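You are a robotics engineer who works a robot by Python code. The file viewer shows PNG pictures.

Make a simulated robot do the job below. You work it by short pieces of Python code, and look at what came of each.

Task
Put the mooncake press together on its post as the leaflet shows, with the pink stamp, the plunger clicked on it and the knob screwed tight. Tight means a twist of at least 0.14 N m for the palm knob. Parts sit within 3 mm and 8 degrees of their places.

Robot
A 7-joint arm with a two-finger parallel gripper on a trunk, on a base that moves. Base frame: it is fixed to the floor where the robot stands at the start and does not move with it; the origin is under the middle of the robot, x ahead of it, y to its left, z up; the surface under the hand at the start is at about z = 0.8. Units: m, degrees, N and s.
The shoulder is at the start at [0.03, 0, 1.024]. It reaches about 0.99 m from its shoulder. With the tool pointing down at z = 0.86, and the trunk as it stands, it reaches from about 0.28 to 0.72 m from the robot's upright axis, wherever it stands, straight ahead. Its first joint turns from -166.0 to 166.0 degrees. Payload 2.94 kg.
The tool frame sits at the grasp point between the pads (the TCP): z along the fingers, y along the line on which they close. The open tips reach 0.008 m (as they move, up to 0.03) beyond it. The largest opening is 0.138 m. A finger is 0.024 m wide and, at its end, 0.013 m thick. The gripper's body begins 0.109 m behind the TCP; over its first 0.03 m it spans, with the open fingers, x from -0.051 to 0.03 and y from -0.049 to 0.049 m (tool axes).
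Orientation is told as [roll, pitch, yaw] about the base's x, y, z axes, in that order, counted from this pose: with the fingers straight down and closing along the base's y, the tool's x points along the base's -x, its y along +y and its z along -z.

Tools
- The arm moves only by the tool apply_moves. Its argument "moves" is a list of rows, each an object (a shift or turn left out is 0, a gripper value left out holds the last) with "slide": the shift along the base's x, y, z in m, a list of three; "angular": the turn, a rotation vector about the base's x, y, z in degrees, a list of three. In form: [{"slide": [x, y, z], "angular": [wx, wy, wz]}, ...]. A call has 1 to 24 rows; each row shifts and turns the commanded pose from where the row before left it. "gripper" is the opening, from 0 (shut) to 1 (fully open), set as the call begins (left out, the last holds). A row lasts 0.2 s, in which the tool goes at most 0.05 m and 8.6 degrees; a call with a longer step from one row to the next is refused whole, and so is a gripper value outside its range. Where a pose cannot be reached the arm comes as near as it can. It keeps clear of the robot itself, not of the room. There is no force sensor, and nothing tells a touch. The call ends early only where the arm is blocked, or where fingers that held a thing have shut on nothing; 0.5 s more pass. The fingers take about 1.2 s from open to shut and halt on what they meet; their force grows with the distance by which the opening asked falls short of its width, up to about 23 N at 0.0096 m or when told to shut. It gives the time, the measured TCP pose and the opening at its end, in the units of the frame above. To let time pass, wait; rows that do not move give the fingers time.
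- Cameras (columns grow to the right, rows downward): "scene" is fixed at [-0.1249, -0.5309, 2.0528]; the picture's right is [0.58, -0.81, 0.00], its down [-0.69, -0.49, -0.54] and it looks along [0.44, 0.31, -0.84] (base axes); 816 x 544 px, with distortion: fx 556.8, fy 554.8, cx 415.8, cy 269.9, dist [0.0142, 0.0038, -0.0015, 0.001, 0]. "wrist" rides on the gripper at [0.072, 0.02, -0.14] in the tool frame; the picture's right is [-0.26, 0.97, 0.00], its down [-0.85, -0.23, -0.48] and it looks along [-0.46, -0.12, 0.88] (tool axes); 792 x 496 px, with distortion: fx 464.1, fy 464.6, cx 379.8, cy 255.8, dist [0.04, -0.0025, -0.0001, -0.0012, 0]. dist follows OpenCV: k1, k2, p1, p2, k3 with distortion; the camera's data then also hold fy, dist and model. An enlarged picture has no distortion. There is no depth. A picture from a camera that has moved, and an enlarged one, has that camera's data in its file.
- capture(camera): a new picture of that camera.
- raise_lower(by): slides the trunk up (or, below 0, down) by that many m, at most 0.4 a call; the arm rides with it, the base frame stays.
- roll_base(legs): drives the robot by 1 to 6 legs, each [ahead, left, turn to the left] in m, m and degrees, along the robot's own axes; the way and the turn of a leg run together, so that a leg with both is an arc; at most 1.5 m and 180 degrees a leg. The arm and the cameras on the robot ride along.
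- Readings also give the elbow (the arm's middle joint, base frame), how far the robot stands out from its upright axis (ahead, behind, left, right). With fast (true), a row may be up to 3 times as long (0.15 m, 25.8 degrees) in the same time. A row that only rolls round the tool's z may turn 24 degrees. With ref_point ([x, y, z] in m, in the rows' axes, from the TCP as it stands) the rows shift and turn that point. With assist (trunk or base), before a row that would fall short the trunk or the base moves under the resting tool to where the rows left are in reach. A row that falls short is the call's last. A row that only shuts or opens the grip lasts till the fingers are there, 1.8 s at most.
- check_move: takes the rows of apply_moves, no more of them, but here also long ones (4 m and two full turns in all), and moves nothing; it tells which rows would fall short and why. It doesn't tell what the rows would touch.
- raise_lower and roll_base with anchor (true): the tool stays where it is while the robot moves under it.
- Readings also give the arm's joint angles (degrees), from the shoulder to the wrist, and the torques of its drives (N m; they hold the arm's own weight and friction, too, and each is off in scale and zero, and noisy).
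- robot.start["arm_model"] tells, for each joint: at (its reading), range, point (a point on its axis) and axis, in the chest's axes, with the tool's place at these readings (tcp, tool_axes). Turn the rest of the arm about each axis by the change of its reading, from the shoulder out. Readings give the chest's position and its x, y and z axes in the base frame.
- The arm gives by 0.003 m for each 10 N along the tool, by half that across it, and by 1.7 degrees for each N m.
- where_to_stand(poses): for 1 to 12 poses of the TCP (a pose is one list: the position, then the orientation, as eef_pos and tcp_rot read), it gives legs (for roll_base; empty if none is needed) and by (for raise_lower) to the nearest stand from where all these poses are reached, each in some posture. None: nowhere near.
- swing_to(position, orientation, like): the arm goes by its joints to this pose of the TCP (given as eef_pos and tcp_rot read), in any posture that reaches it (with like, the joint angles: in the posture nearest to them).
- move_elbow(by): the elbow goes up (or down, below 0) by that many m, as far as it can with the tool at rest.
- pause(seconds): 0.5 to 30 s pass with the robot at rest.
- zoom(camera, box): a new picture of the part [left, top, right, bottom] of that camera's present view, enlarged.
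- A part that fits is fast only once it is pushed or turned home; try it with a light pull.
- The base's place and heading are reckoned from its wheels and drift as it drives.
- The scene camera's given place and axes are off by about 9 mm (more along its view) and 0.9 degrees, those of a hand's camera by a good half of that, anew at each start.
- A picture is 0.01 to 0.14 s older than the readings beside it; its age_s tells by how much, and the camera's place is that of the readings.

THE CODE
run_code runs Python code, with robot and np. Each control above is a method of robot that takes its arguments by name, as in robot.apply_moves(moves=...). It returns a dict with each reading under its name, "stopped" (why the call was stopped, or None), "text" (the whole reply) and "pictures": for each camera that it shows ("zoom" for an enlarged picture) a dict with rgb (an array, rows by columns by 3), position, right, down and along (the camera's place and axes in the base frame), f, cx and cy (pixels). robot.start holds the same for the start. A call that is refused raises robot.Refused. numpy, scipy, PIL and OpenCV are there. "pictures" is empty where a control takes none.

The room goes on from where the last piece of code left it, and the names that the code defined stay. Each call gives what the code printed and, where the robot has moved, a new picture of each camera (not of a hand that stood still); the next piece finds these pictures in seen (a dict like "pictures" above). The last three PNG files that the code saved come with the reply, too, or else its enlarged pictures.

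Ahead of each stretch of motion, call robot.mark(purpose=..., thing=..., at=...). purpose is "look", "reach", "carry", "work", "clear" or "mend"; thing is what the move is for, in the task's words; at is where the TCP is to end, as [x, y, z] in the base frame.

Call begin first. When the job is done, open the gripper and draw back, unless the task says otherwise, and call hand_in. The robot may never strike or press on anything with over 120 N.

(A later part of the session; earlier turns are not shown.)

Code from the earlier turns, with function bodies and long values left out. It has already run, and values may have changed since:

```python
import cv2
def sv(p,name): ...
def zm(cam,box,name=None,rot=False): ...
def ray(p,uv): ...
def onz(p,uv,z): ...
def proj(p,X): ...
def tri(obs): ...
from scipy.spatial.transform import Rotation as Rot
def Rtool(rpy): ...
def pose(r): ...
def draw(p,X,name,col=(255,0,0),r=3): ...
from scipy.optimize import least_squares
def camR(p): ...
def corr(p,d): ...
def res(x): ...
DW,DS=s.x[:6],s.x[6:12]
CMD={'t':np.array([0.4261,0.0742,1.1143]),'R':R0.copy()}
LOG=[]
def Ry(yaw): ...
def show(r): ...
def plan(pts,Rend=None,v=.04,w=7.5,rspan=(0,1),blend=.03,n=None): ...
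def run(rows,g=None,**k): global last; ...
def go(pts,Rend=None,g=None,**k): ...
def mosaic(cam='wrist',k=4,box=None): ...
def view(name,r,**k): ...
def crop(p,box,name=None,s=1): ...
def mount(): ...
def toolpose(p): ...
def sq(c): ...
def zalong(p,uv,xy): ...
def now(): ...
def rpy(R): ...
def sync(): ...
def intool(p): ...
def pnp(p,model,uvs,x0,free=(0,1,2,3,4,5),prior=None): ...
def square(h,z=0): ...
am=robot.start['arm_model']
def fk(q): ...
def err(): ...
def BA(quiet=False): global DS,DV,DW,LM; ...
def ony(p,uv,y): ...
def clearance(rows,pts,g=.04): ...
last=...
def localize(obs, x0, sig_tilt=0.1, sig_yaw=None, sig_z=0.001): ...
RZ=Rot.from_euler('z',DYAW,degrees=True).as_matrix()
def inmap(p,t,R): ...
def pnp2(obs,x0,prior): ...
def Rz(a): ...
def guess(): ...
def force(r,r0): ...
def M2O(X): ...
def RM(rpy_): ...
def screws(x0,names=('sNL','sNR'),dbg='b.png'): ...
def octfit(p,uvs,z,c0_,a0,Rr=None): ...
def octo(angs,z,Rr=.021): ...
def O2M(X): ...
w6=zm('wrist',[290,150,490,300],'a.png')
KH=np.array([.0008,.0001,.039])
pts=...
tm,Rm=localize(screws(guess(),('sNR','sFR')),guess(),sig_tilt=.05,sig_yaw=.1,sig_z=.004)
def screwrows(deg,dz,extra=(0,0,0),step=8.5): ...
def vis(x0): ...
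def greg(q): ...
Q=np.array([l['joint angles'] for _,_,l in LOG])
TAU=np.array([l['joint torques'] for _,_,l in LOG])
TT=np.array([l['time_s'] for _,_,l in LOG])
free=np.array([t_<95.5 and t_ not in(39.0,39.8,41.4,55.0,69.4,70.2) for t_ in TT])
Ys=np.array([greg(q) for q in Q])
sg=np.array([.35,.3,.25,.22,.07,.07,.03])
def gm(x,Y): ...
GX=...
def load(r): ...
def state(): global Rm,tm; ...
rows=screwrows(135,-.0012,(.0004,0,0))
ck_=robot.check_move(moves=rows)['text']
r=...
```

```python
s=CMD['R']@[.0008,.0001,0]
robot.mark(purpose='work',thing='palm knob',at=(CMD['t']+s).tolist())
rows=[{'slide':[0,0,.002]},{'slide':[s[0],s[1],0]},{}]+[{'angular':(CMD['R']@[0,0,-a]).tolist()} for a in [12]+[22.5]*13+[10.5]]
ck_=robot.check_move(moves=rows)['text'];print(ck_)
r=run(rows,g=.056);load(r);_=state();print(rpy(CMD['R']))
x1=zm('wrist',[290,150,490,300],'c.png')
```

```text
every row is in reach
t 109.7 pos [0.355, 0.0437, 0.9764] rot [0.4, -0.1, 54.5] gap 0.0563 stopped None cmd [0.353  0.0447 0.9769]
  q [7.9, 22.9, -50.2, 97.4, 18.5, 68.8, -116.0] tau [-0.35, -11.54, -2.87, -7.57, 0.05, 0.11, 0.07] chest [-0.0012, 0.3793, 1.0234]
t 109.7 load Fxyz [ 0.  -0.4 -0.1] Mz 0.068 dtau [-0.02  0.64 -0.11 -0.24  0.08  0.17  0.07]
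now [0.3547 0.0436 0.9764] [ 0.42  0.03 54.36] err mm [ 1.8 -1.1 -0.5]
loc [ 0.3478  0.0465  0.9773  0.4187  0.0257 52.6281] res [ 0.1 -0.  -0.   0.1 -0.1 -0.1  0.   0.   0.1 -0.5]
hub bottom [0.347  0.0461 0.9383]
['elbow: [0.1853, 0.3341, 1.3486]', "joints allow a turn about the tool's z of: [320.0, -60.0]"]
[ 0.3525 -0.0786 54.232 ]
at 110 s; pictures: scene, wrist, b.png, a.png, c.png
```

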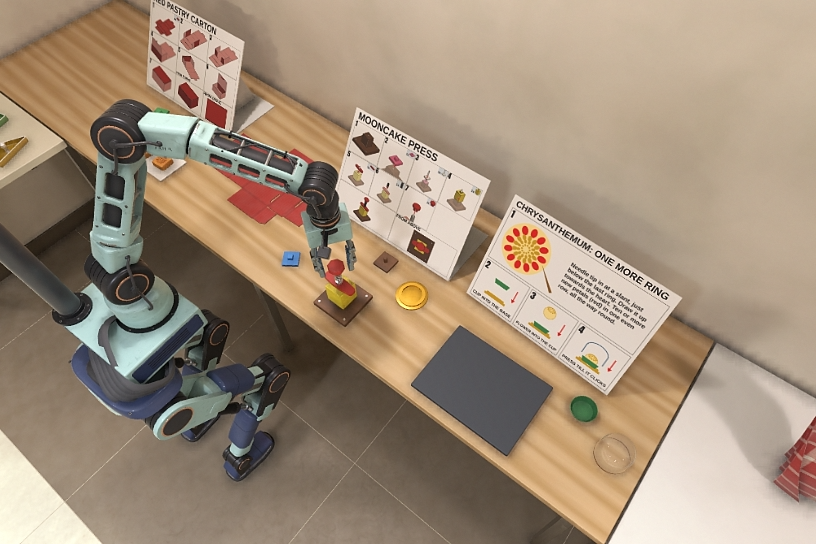

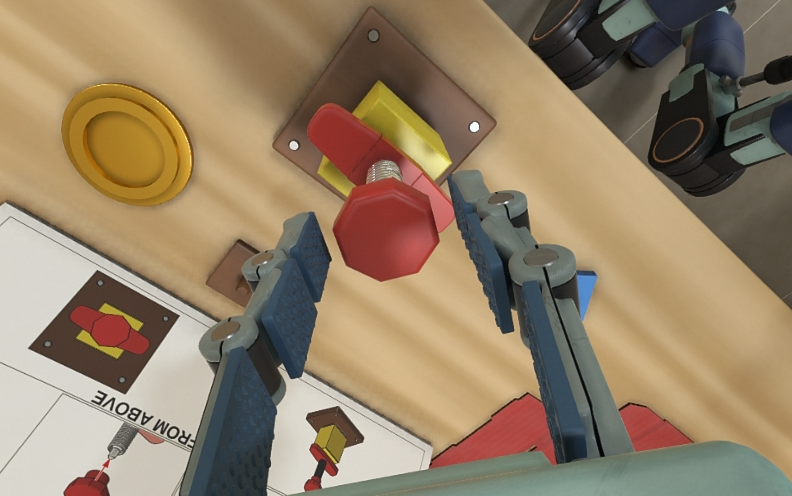

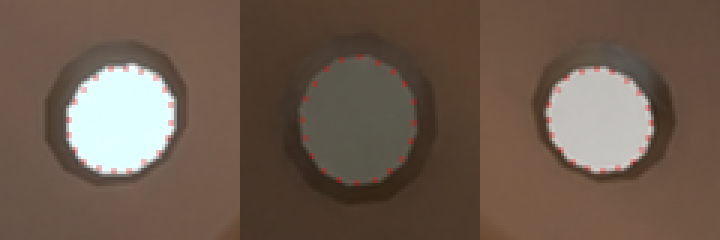

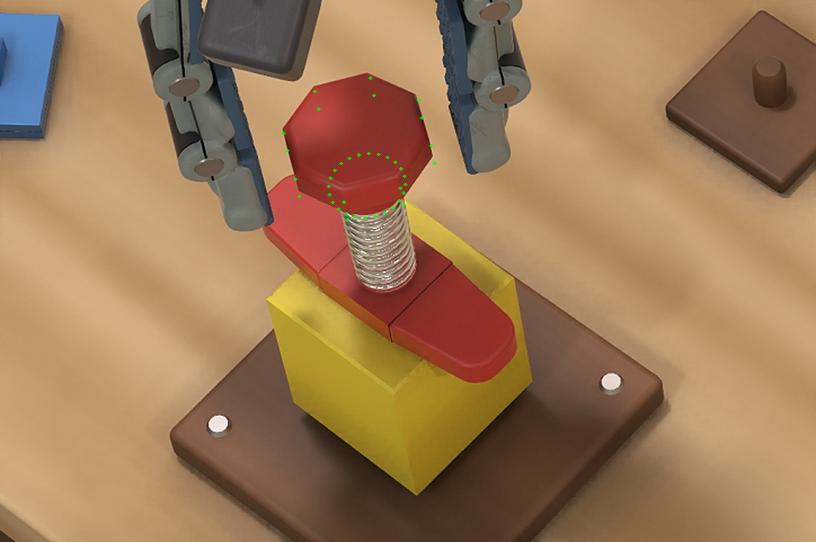

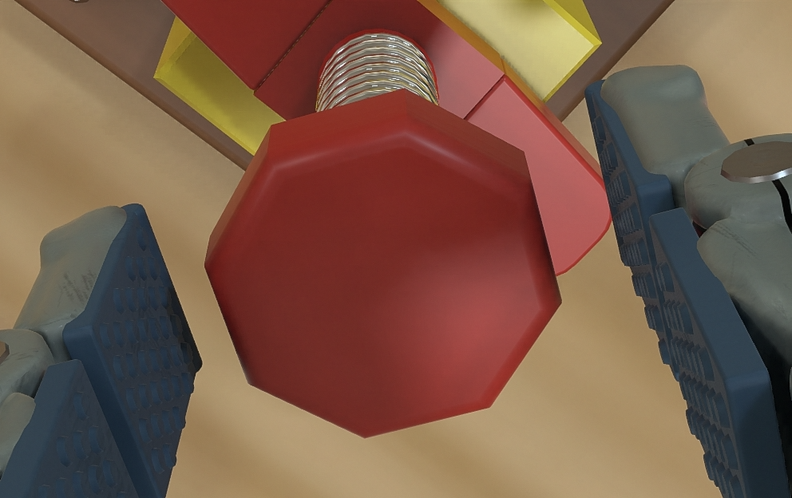

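```python
def knobfit(p):
    # subpixel fit of the head's outline against the first in-grip picture
    Wt=intool(p);im=cv2.GaussianBlur(p['rgb'].astype(np.float32),(0,0),.8);red=(im[...,0]-im[...,1])/(im[...,0]+im[...,1]+20)
    x=np.array([KH[0],KH[1],KH[2]-.024,0.])
    segs=[(-112.5,-157.5,0),(-157.5,157.5,0),(157.5,112.5,0)]
    for rad in(22,10,5):
        P=[];N=[];U=[]
        def w(x,X):return x[:3]+X@Rz(x[3]).T
        for a,b,z in segs:
            A,B=np.array(octo([a,b],z,.0212));e=proj(Wt,w(x,B))-proj(Wt,w(x,A));n=np.array([e[1],-e[0]])/np.linalg.norm(e)
            if n@(proj(Wt,w(x,A))-proj(Wt,x[:3]))<0:n=-n
            for u in np.linspace(.25,.75,9):
                X=A+(B-A)*u;c=proj(Wt,w(x,X));ss=np.arange(-rad,rad,.25);q=(c+ss[:,None]*n).astype(np.float32)
                v=cv2.remap(red,q[None,:,0].copy(),q[None,:,1].copy(),cv2.INTER_CUBIC)[0];P.append(X);N.append(n);U.append(q[np.gradient(v).argmin()])
        P,N,U=map(np.array,(P,N,U));z0=KH[2]-.024
        s=least_squares(lambda y:np.r_[((proj(Wt,w(y,P))-U)*N).sum(1),(y[2]-z0)/.0002],x,x_scale=[.001]*3+[1],loss='soft_l1');x=s.x
    print('knob in tool',x,'rms',s.fun.std().round(2));return x
knobfit(w6)
pts=pts-KH;KH=np.array([.0003,.0002,.038]);pts=pts+KH
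knobfit(x1)
rv=Rot.from_matrix(Rtool([.05,-.15,rpy(CMD['R'])[2]])@CMD['R'].T).as_rotvec(degrees=True)
rows=[{'angular':rv.tolist()},{},{},{}]
Rk=CMD['R'];CMD['R']=Rot.from_rotvec(rv,degrees=True).as_matrix()@Rk;rows+=screwrows(170,-.0012,(0,0,-.001));CMD['R']=Rk
r=run(rows,g=0.);load(r);_=state();print(rpy(CMD['R']))
x2=zm('wrist',[290,150,490,300],'c.png');knobfit(x2)
```

```text
knob in tool [ 0.0008 -0.0002  0.0151 -0.3403] rms 0.54
knob in tool [ 0.0001 -0.0002  0.0141 -0.9488] rms 0.4
t 114.9 pos [0.3538, 0.044, 0.9778] rot [-0.1, -0.1, -115.9] gap 0.0413 stopped None cmd [0.3524 0.0446 0.9747]
  q [-8.5, 46.2, -87.0, 98.0, 46.6, 82.3, 31.8] tau [-0.76, -11.03, -4.75, -4.9, 0.62, 0.33, 0.02] chest [-0.0013, 0.3795, 1.0235]
t 114.9 load Fxyz [-1.9 -1.2  4.7] Mz 0.016 dtau [-0.43  1.43  2.16  0.48  0.58  0.35  0.02]
now [0.354  0.0455 0.976 ] [   0.12   -0.04 -115.95] err mm [1.6 0.9 1.3]
loc [   0.3467    0.0459    0.9764    0.1175   -0.0358 -116.8377] res [ 0.   0.  -0.  -0.  -0.  -0.  -0.   0.3]
hub bottom [0.347  0.0461 0.9384]
['elbow: [0.2951, 0.391, 1.2741]', "joints allow a turn about the tool's z of: [150.0, -230.0]"]
[   0.05    -0.15  -115.768]
knob in tool [ 0.0002 -0.0002  0.0141  0.1129] rms 0.46
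at 115 s; pictures: scene, wrist, b.png, a.png, c.png
```

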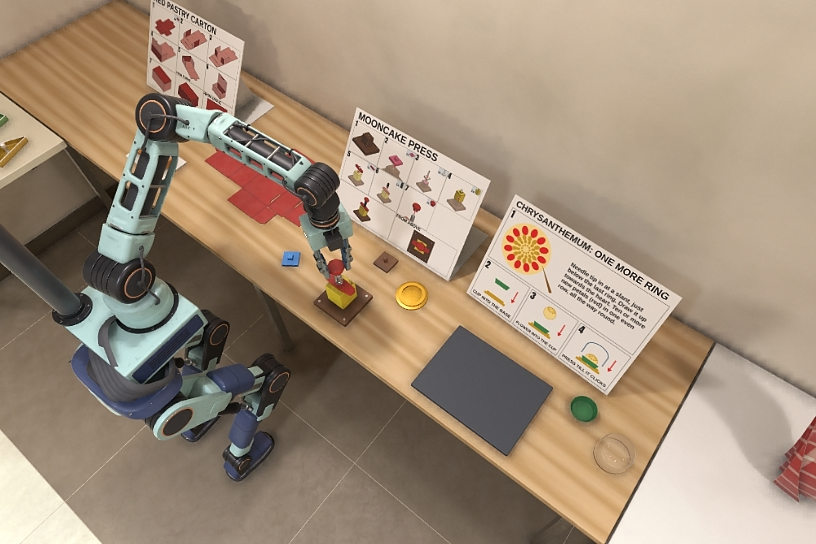

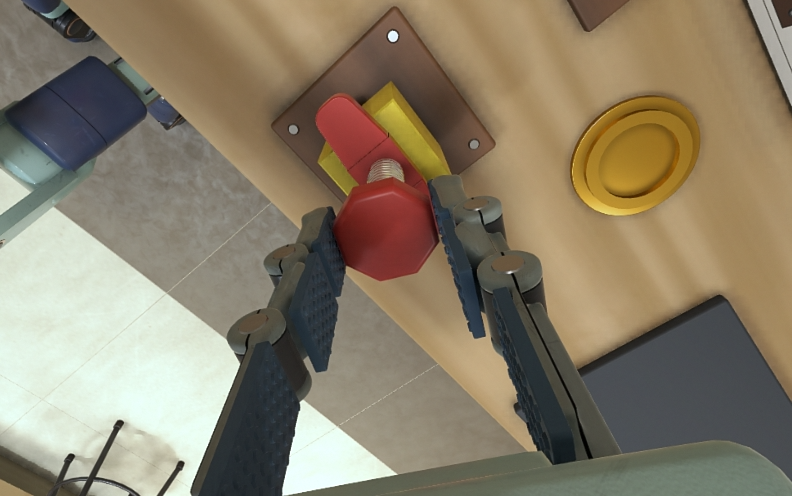

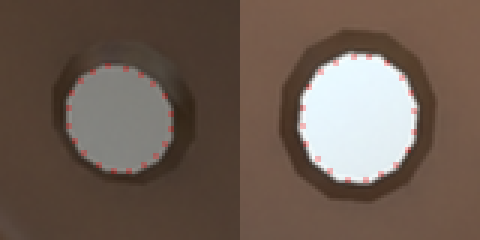

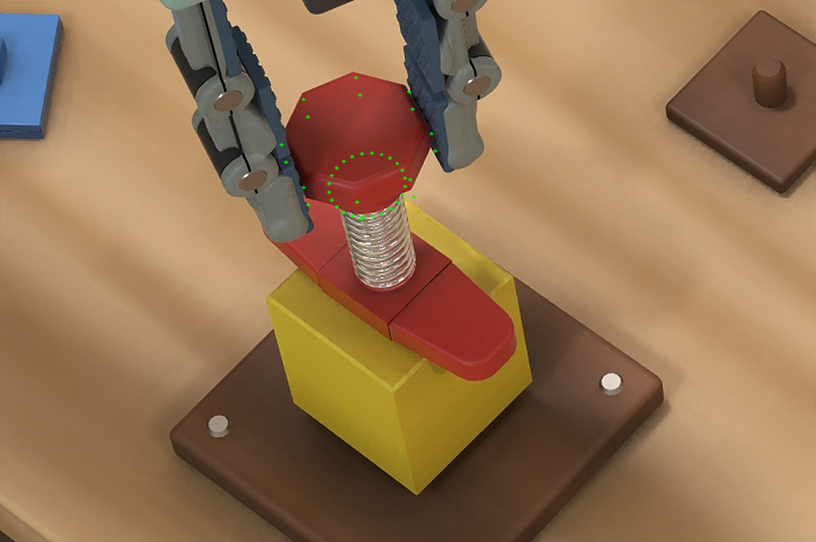

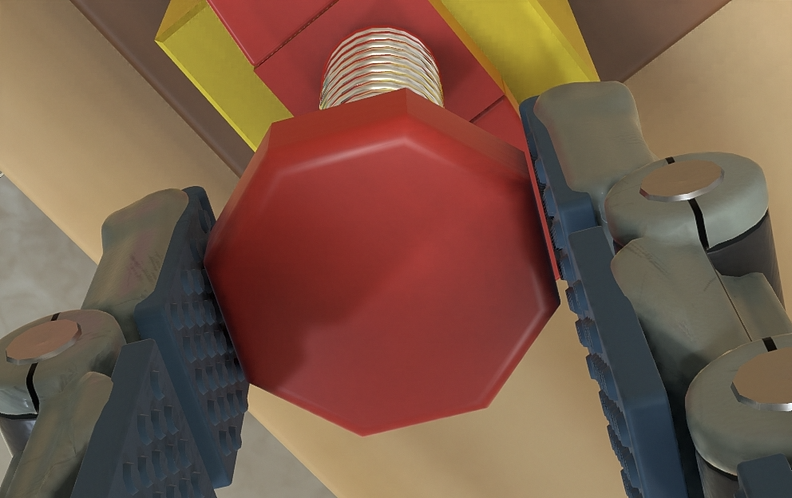

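```python
def vis(x0):
    t,R=np.array(x0[:3]),Rtool(x0[3:]);q={n:R.T@(LM[n]-t) for n in('sNL','sNR','sFL','sFR')}
    return [n for n in q if q[n][0]>-.04]
_=state()
y1=zm('scene',[318,252,362,300],'c.png')
for _,_,l in LOG[-7:]:print(l['time_s'],l['eef_pos'],l['tcp_rot'])
```

```text
now [0.354  0.0455 0.976 ] [   0.12   -0.04 -115.95] err mm [1.6 0.9 1.3]
loc [   0.3466    0.0459    0.9769    0.1222   -0.038  -116.9139] res [ 0.4 -0.3 -0.7 -0.1  0.3  0.4  0.1 -0.   0.1  0.3]
hub bottom [0.347  0.0461 0.9389]
['elbow: [0.2951, 0.391, 1.2741]', "joints allow a turn about the tool's z of: [150.0, -230.0]"]
94.9 [0.354, 0.0458, 0.9959] [-0.3, 0.3, 61.2]
96.2 [0.3545, 0.0442, 0.9847] [0.3, -0.1, 86.1]
99.1 [0.3552, 0.0448, 0.9808] [0.1, -0.1, -15.6]
102.1 [0.3523, 0.0435, 0.9794] [0.3, -0.3, -125.9]
105.8 [0.3534, 0.0439, 0.9775] [0.2, -0.1, 98.9]
109.7 [0.355, 0.0437, 0.9764] [0.4, -0.1, 54.5]
114.9 [0.3538, 0.044, 0.9778] [-0.1, -0.1, -115.9]
at 115 s; pictures: b.png, a.png, c.png
```

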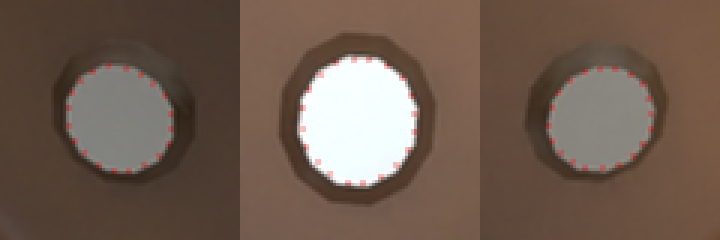

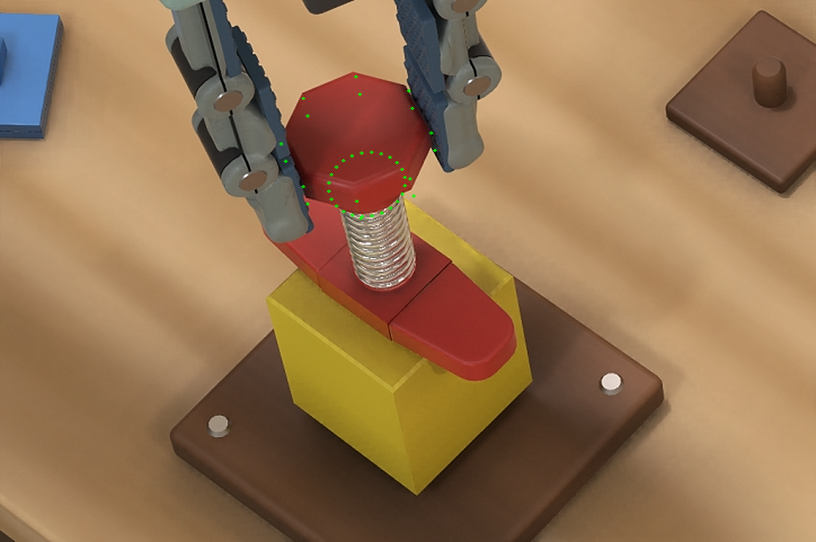

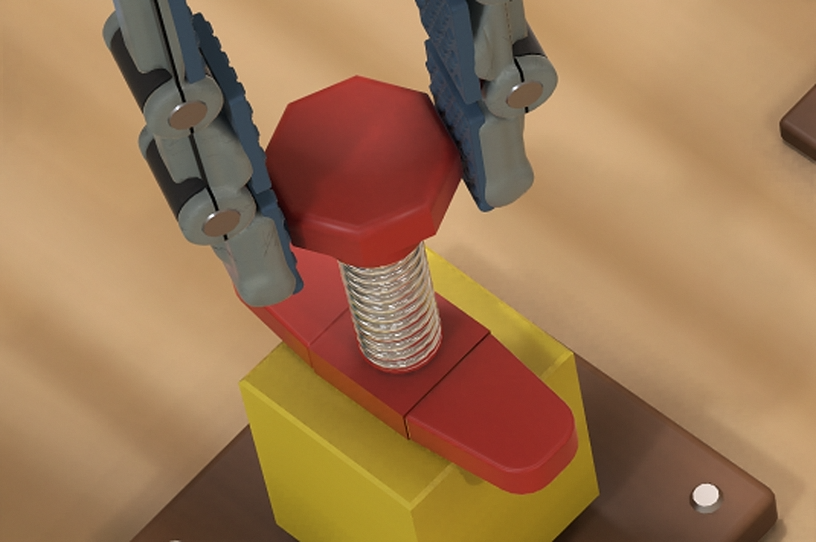

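```python
def state():
    global tm,Rm
    t,R=err();g_=np.r_[tm,rpy(RZ.T@R)];g_[2]=t[2]+.0005
    tm,Rm=localize(screws(g_,vis(g_)),g_,sig_tilt=.2,sig_yaw=1,sig_z=.005);print('hub bottom',tm+Rm@KH)
    p=zm('scene',[308,250,376,315]);draw(corr(p,DS),tm+pts@Rm.T,'a.png',(0,255,0),1);print([l for l in last['text'].split('\n') if 'allow' in l or 'elbow' in l]);return p
def vis(x0):
    t,R=np.array(x0[:3]),Rtool(x0[3:]);q={n:R.T@(LM[n]-t) for n in('sNL','sNR','sFL','sFR')}
    return [n for n in q if q[n][0]>-.03]
rows=screwrows(140,-.0005,(-.0004,-.0003,.0005));ck_=robot.check_move(moves=rows)['text'];print(ck_)
if ck_=='every row is in reach':
    r=run(rows);load(r);sa=state();print(rpy(CMD['R']))
    x2=zm('wrist',[290,150,490,300],'c.png');knobfit(x2)
```

```text
every row is in reach
t 118.7 pos [0.3539, 0.0459, 0.9759] rot [0.1, 0.3, 104.1] gap 0.0413 stopped None cmd [0.3525 0.0446 0.9747]
  q [-6.1, 68.0, -105.5, 98.4, 65.5, 100.7, 159.4] tau [-0.16, -13.62, -7.93, -2.42, 0.17, -0.06, 0.06] chest [-0.0012, 0.3795, 1.0232]
t 118.7 load Fxyz [-0.4 -0.   2.6] Mz 0.061 dtau [0.17 0.91 0.74 0.4  0.15 0.04 0.06]
now [0.3548 0.0452 0.9767] [  0.09   0.38 104.05] err mm [2.4 0.5 2. ]
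loc [  0.3472   0.0473   0.9761   0.0812   0.3759 103.8241] res [-0.  -0.1  0.   0.1 -0.  -0.  -0.2  1. ]
hub bottom [0.3471 0.0467 0.9381]
['elbow: [0.3614, 0.3869, 1.1666]', "joints allow a turn about the tool's z of: [10.0, -360.0]"]
[  0.05   -0.15  104.232]
knob in tool [ 0.0002 -0.0002  0.0141  0.0892] rms 0.48
at 119 s; pictures: scene, wrist, b.png, a.png, c.png
```

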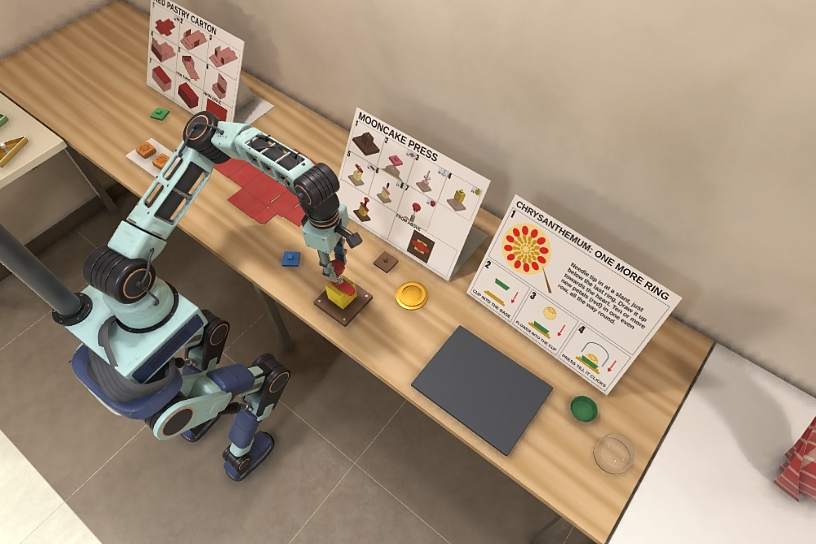

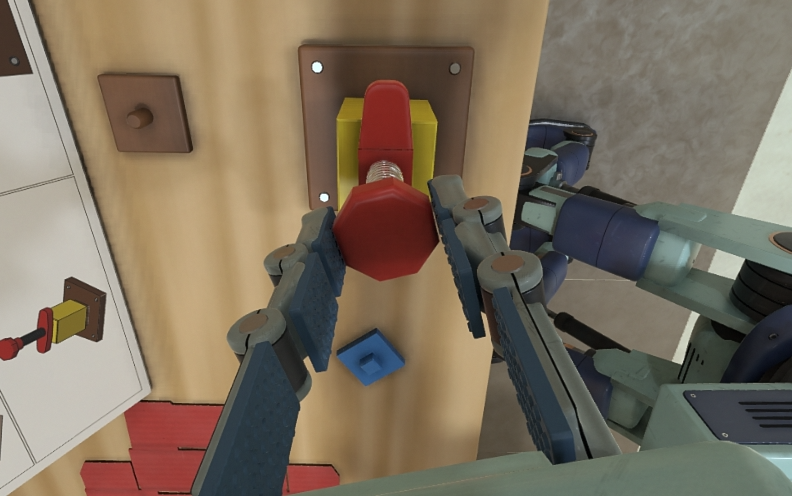

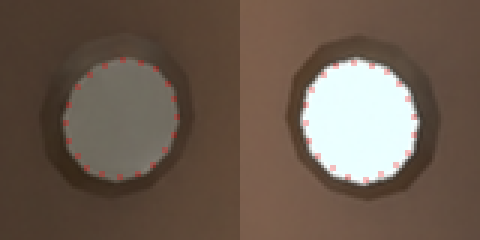

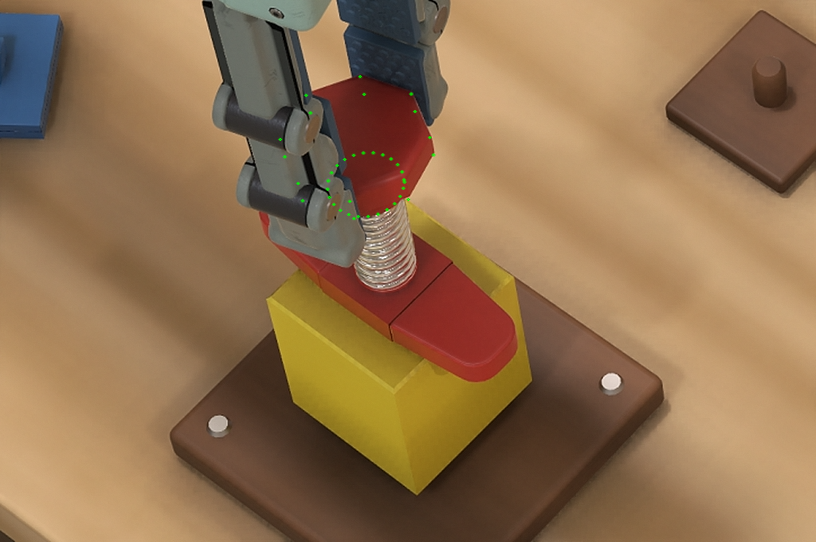

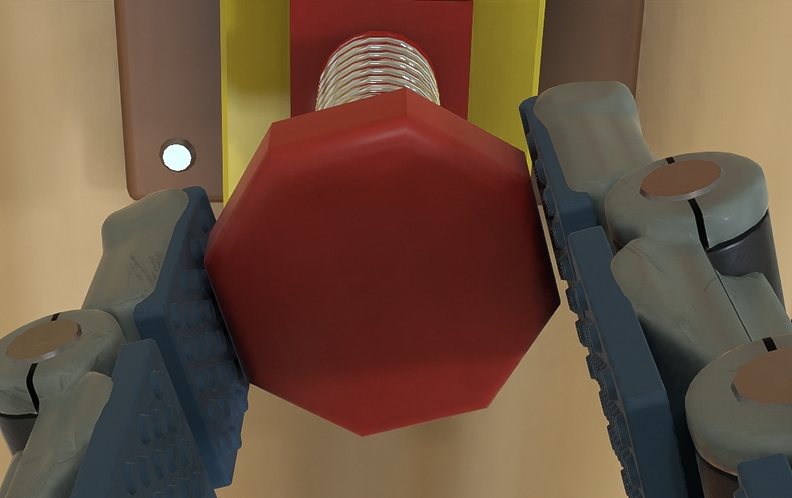

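```python
rows=[{}]+[{'angular':(CMD['R']@[0,0,-a]).tolist()} for a in [15]+[23.5]*14+[16]]
ck_=robot.check_move(moves=rows)['text'];print(ck_)
r=run(rows,g=.056);load(r);_=state()
x1=zm('wrist',[290,150,490,300],'c.png');knobfit(x1)
```

```text
every row is in reach
t 122.7 pos [0.353, 0.0442, 0.9761] rot [0.4, 0.0, 104.1] gap 0.0557 stopped None cmd [0.3525 0.0446 0.9747]
  q [16.1, 19.8, -38.7, 97.8, 13.1, 67.3, -161.2] tau [0.03, -12.87, -1.79, -7.8, -0.05, -0.04, 0.04] chest [-0.0005, 0.3787, 1.0223]
t 122.7 load Fxyz [ 0.2 -0.  -0.7] Mz 0.034 dtau [ 0.36 -0.13  0.11 -0.3  -0.04  0.04  0.04]
now [0.3547 0.0436 0.9747] [  0.25  -0.01 104.08] err mm [ 2.2 -1.  -0. ]
loc [  0.3467   0.0463   0.9746   0.1784  -0.1155 101.7283] res [-0.8  0.  -0.1  0.9  0.8 -0.8 -0.3 -0.6 -0.1 -1.1]
hub bottom [0.3464 0.046  0.9366]
['elbow: [0.1657, 0.32, 1.352]', "joints allow a turn about the tool's z of: [360.0, -10.0]"]
knob in tool [-0.0015 -0.0006  0.014  -1.3372] rms 0.21
at 123 s; pictures: scene, wrist, b.png, a.png, c.png
```

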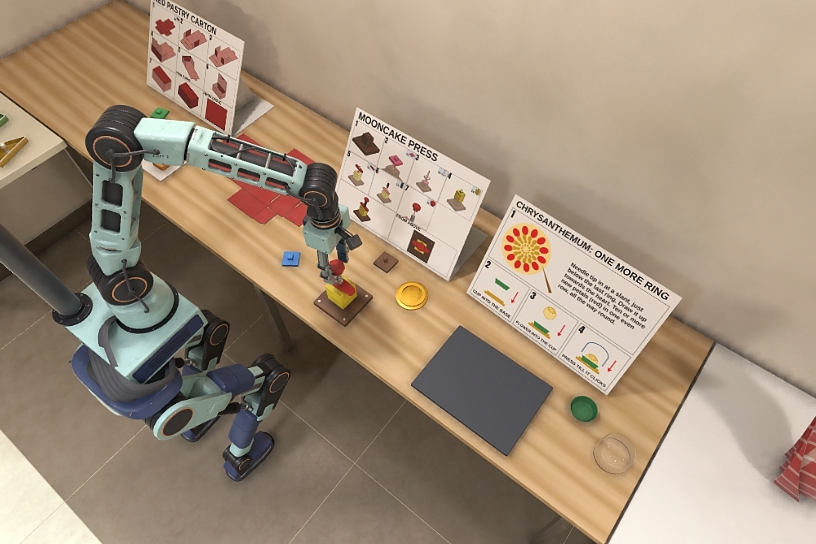

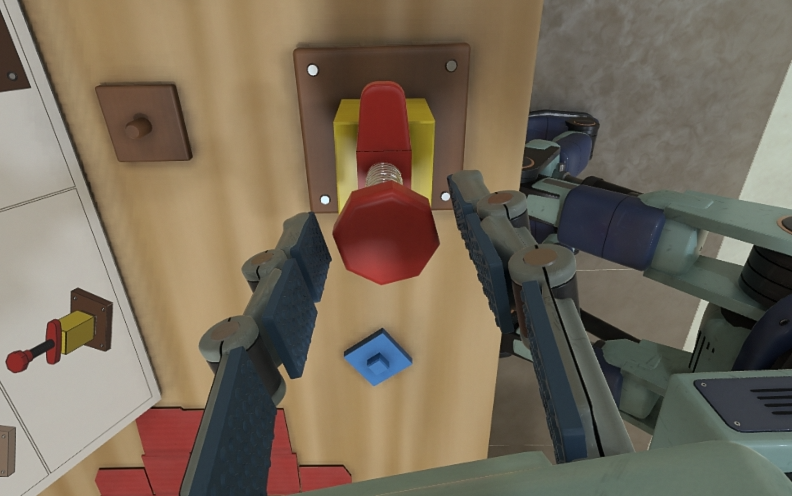

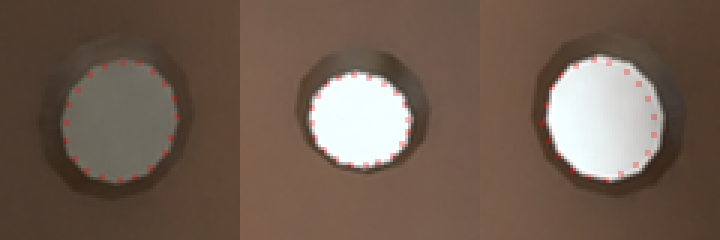

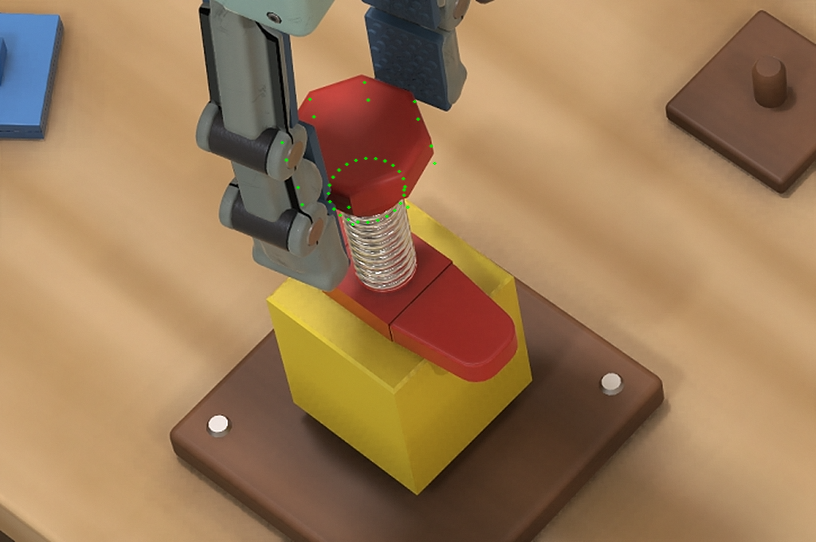

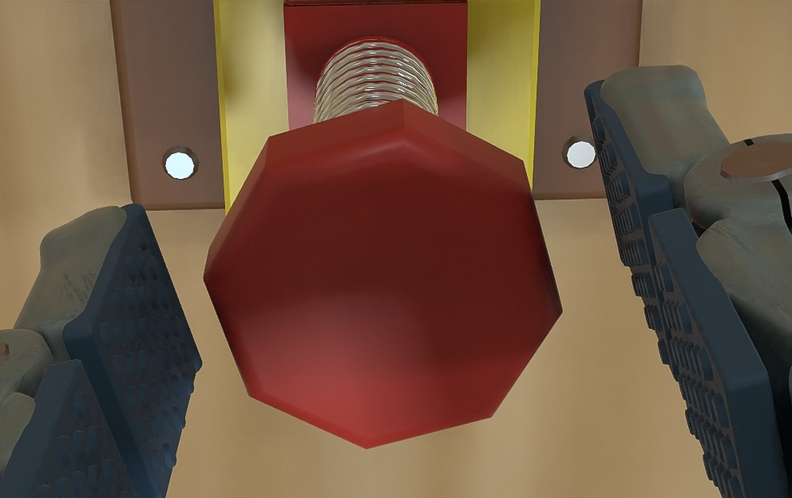

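```python
pts=pts-KH;KH=np.array([0,0,.0365]);pts=pts+KH
s=CMD['R']@[-.0007,-.0003,0]
rows=[{'slide':[s[0],s[1],0]},{},{},{}]+screwrows(170,-.0008,(0,0,-.0008))
r=run(rows,g=0.);F=load(r);tot=170
while F[3]<.11 and tot<335 and not r['stopped']:
    r=run(screwrows(34,-.00014));F=load(r);tot+=34
print(tot);_=state();x2=zm('wrist',[290,150,490,300],'c.png');knobfit(x2)
```

```text
t 128.3 pos [0.3536, 0.0437, 0.9753] rot [-0.3, -0.1, -66.4] gap 0.0411 stopped None cmd [0.3525 0.0455 0.9731]
  q [-6.9, 37.0, -77.3, 98.3, 37.2, 75.5, -10.6] tau [-0.62, -10.73, -5.01, -5.54, 0.17, 0.28, 0.01] chest [-0.0001, 0.3792, 1.0231]
t 128.3 load Fxyz [-0.2 -1.   2.2] Mz 0.012 dtau [-0.29  0.99  0.58  0.71  0.16  0.3   0.01]
t 129.4 pos [0.3536, 0.0439, 0.9753] rot [0.0, -0.2, -99.8] gap 0.0411 stopped None cmd [0.3525 0.0456 0.973 ]
  q [-8.5, 42.8, -83.8, 98.4, 43.3, 79.4, 18.3] tau [0.12, -11.74, -6.16, -5.67, 0.12, 0.22, 0.02] chest [-0.0002, 0.379, 1.0228]
t 129.4 load Fxyz [-0.1 -0.7  0.4] Mz 0.022 dtau [0.45 0.37 0.31 0.05 0.09 0.24 0.02]
t 130.5 pos [0.3535, 0.0436, 0.9751] rot [0.2, -0.1, -133.7] gap 0.0411 stopped None cmd [0.3526 0.0455 0.9728]
  q [-8.9, 48.7, -89.5, 98.4, 49.1, 83.9, 47.8] tau [0.05, -12.27, -7.17, -5.53, 0.11, 0.16, 0.05] chest [-0.0005, 0.3793, 1.0228]
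t 130.5 load Fxyz [-0.2 -0.5 -0.5] Mz 0.046 dtau [ 0.38  0.36  0.05 -0.4   0.06  0.19  0.05]
t 131.6 pos [0.3536, 0.0433, 0.975] rot [0.2, 0.0, -167.8] gap 0.0411 stopped None cmd [0.3526 0.0455 0.9727]
  q [-8.5, 55.3, -95.1, 98.4, 55.0, 89.2, 77.7] tau [-0.55, -13.09, -8.05, -4.79, 0.13, 0.01, 0.05] chest [-0.0004, 0.3793, 1.0227]
t 131.6 load Fxyz [-0.3 -0.2 -0.6] Mz 0.043 dtau [-0.22  0.19 -0.14 -0.4   0.07  0.06  0.05]
t 132.7 pos [0.354, 0.0433, 0.9749] rot [0.3, 0.0, 158.1] gap 0.0411 stopped None cmd [0.3526 0.0454 0.9726]
  q [-7.8, 60.4, -99.1, 98.3, 59.2, 93.4, 109.2] tau [-1.02, -13.49, -7.95, -3.65, 0.38, 0.25, 0.04] chest [-0.0011, 0.3793, 1.0236]
t 132.7 load Fxyz [-1.1 -1.   0.7] Mz 0.041 dtau [-0.69  0.32  0.37  0.14  0.33  0.33  0.04]
t 133.8 pos [0.3535, 0.044, 0.9758] rot [0.2, 0.3, 123.9] gap 0.0411 stopped None cmd [0.3526 0.0454 0.9724]
  q [-6.8, 65.6, -103.4, 98.5, 63.6, 98.2, 140.6] tau [-0.73, -13.94, -8.7, -3.31, 0.2, 0.01, 0.02] chest [-0.0011, 0.3794, 1.0234]
t 133.8 load Fxyz [-0.6 -0.3 -0.1] Mz 0.017 dtau [-0.4   0.36 -0.1  -0.18  0.16  0.11  0.02]
340
now [0.3532 0.0443 0.9729] [  0.29   0.3  123.88] err mm [ 0.6 -1.1  0.5]
loc [  0.3472   0.0474   0.9743   0.2378   0.2776 123.9981] res [-0.4  0.   0.2  0.5  0.2 -0.5 -0.2 -0.1  0.2  1.3]
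hub bottom [0.3472 0.0471 0.9378]
['elbow: [0.3541, 0.3904, 1.1764]', "joints allow a turn about the tool's z of: [30.0, -350.0]"]
knob in tool [-0.0003 -0.0002  0.0126  0.2829] rms 0.55
at 134 s; pictures: scene, wrist, b.png, a.png, c.png
```

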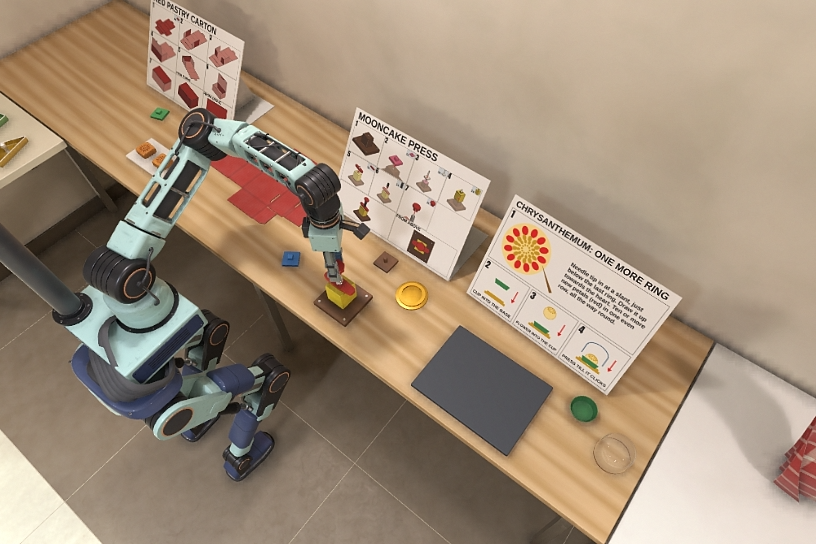

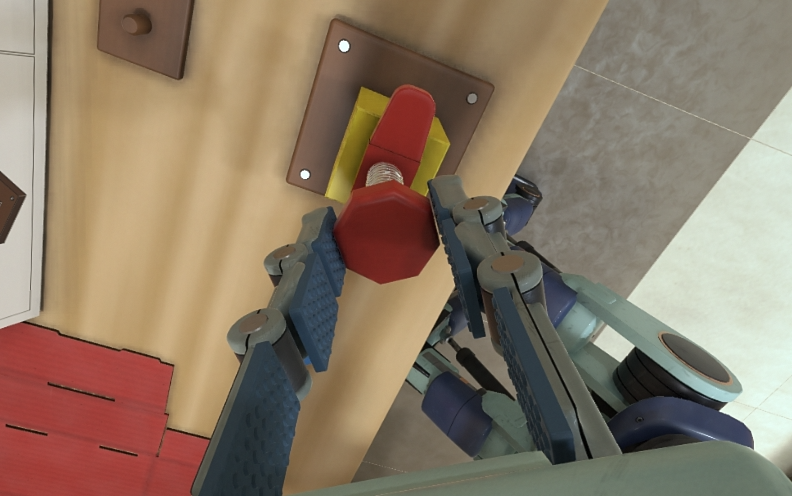

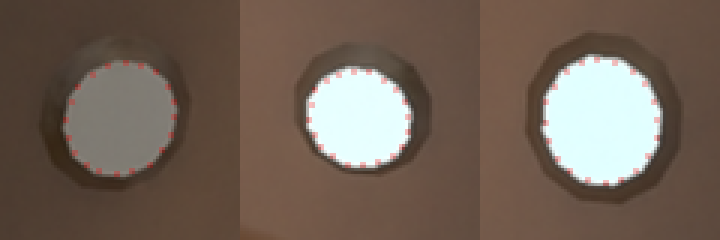

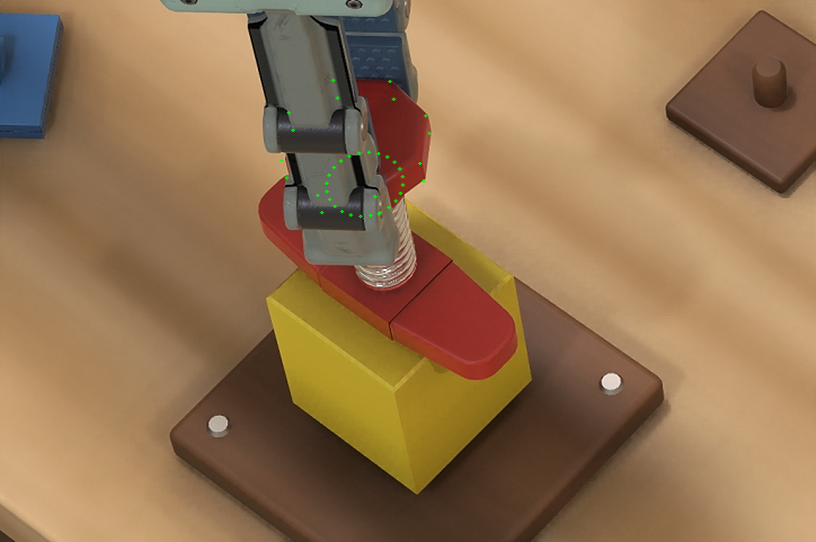

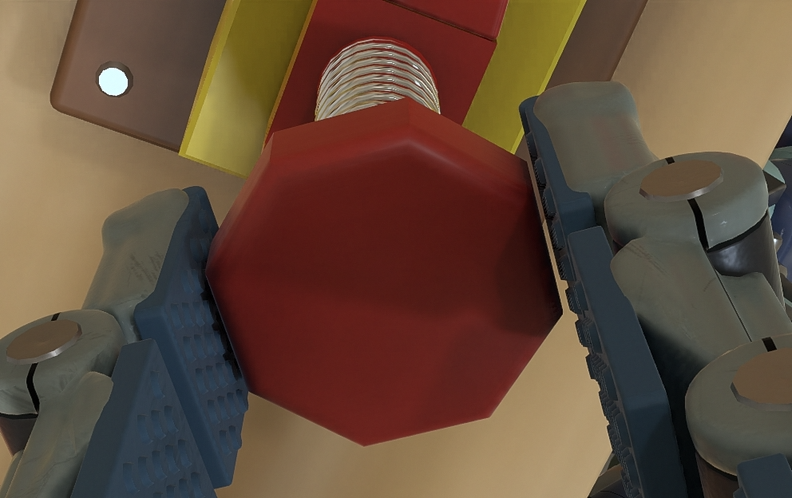

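```python
r=run([{'slide':[0,-.0002,-.0007],'angular':[0,0,-8.3]}]*3);F=load(r)
sb=state();x2=zm('wrist',[290,150,490,300],'c.png');knobfit(x2)
```

```text
t 134.7 pos [0.3536, 0.0435, 0.9756] rot [0.1, 0.1, 99.2] gap 0.0411 stopped None cmd [0.3526 0.0448 0.9703]
  q [-5.7, 68.6, -105.7, 98.2, 66.0, 101.2, 164.0] tau [-0.12, -12.95, -7.27, -2.36, 0.4, -0.16, 0.07] chest [-0.0012, 0.3796, 1.0232]
t 134.7 load Fxyz [-1.2  0.5  4.8] Mz 0.071 dtau [ 0.21  1.68  1.43  0.37  0.38 -0.06  0.07]
now [0.3532 0.0443 0.9735] [ 0.1   0.17 99.14] err mm [ 0.6 -0.5  3.1]
loc [ 0.3476  0.0467  0.9739  0.0982  0.1676 98.8127] res [-0.  -0.1  0.   0.1 -0.   0.  -0.   0.9]
hub bottom [0.3475 0.0465 0.9374]
['elbow: [0.3663, 0.3886, 1.1616]', "joints allow a turn about the tool's z of: [10.0, -360.0]"]
knob in tool [-0.0003 -0.0001  0.0126 -0.2429] rms 0.49
at 135 s; pictures: scene, wrist, b.png, a.png, c.png
```

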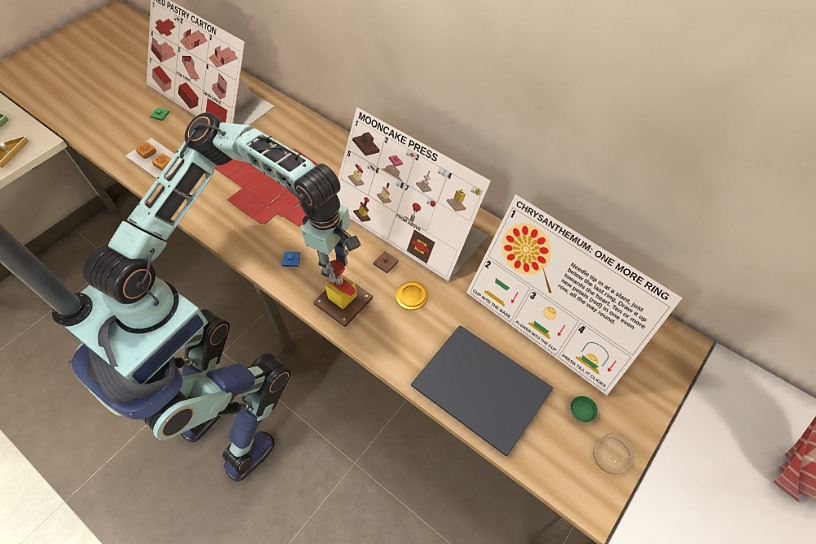

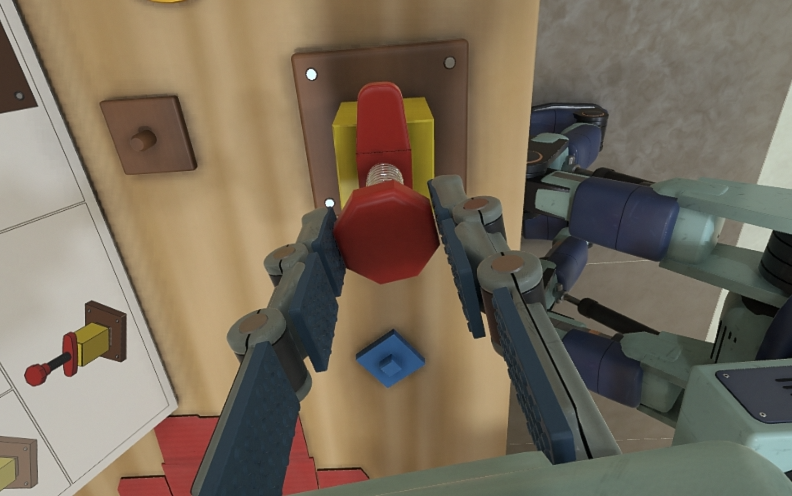

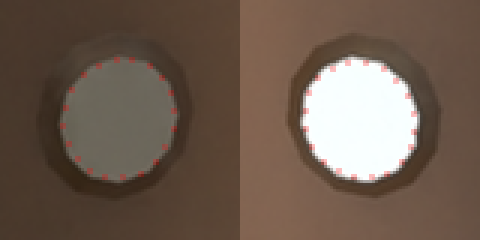

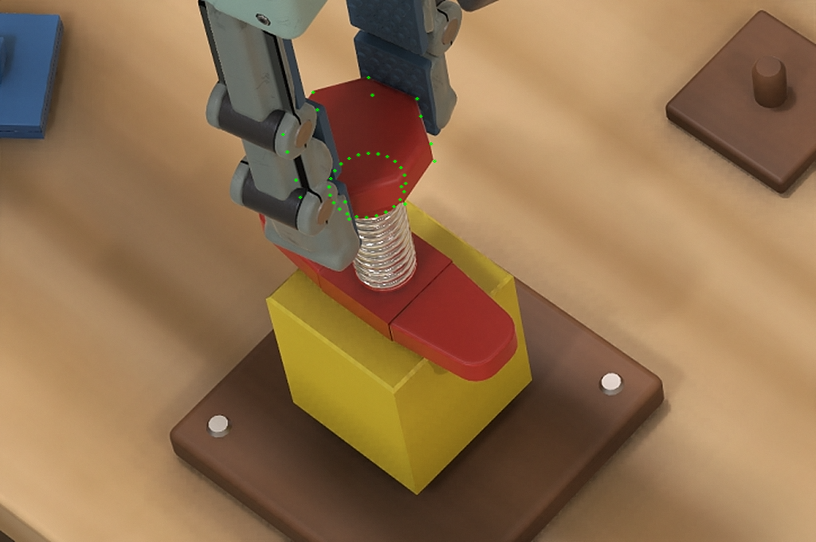

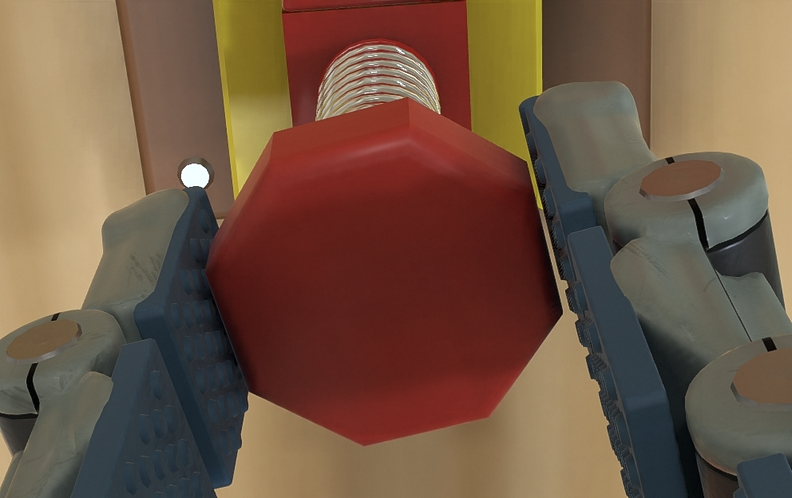

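```python
rows=[{'slide':[0,0,.0012]},{},{}]+[{'angular':(CMD['R']@[0,0,-a]).tolist()} for a in [12]+[22.5]*13+[11.5]]
r=run(rows,g=.056);load(r);_=state()
x1=zm('wrist',[290,150,490,300],'c.png');knobfit(x1)
```

```text
t 138.6 pos [0.3542, 0.0439, 0.9738] rot [0.3, 0.0, 55.3] gap 0.0557 stopped None cmd [0.3526 0.0448 0.9715]
  q [9.2, 22.4, -48.4, 97.8, 17.8, 68.2, -116.4] tau [-0.67, -11.6, -2.82, -7.58, -0.02, 0.09, 0.05] chest [0.0014, 0.3786, 1.0227]
t 138.6 load Fxyz [ 0.2 -0.3 -0.1] Mz 0.045 dtau [-0.34  0.66 -0.2  -0.24  0.01  0.15  0.05]
now [0.3547 0.0435 0.9734] [ 0.29  0.13 55.36] err mm [ 2.1 -1.3  1.9]
loc [ 0.3478  0.0461  0.9738  0.2745  0.1369 53.6964] res [-0.  -0.1  0.1  0.1 -0.1 -0.  -0.1  0.  -0.  -0.4]
hub bottom [0.3476 0.0462 0.9373]
['elbow: [0.1829, 0.3316, 1.3474]', "joints allow a turn about the tool's z of: [320.0, -60.0]"]
knob in tool [-0.0009  0.0002  0.0126  0.6972] rms 0.49
at 139 s; pictures: scene, wrist, b.png, a.png, c.png
```

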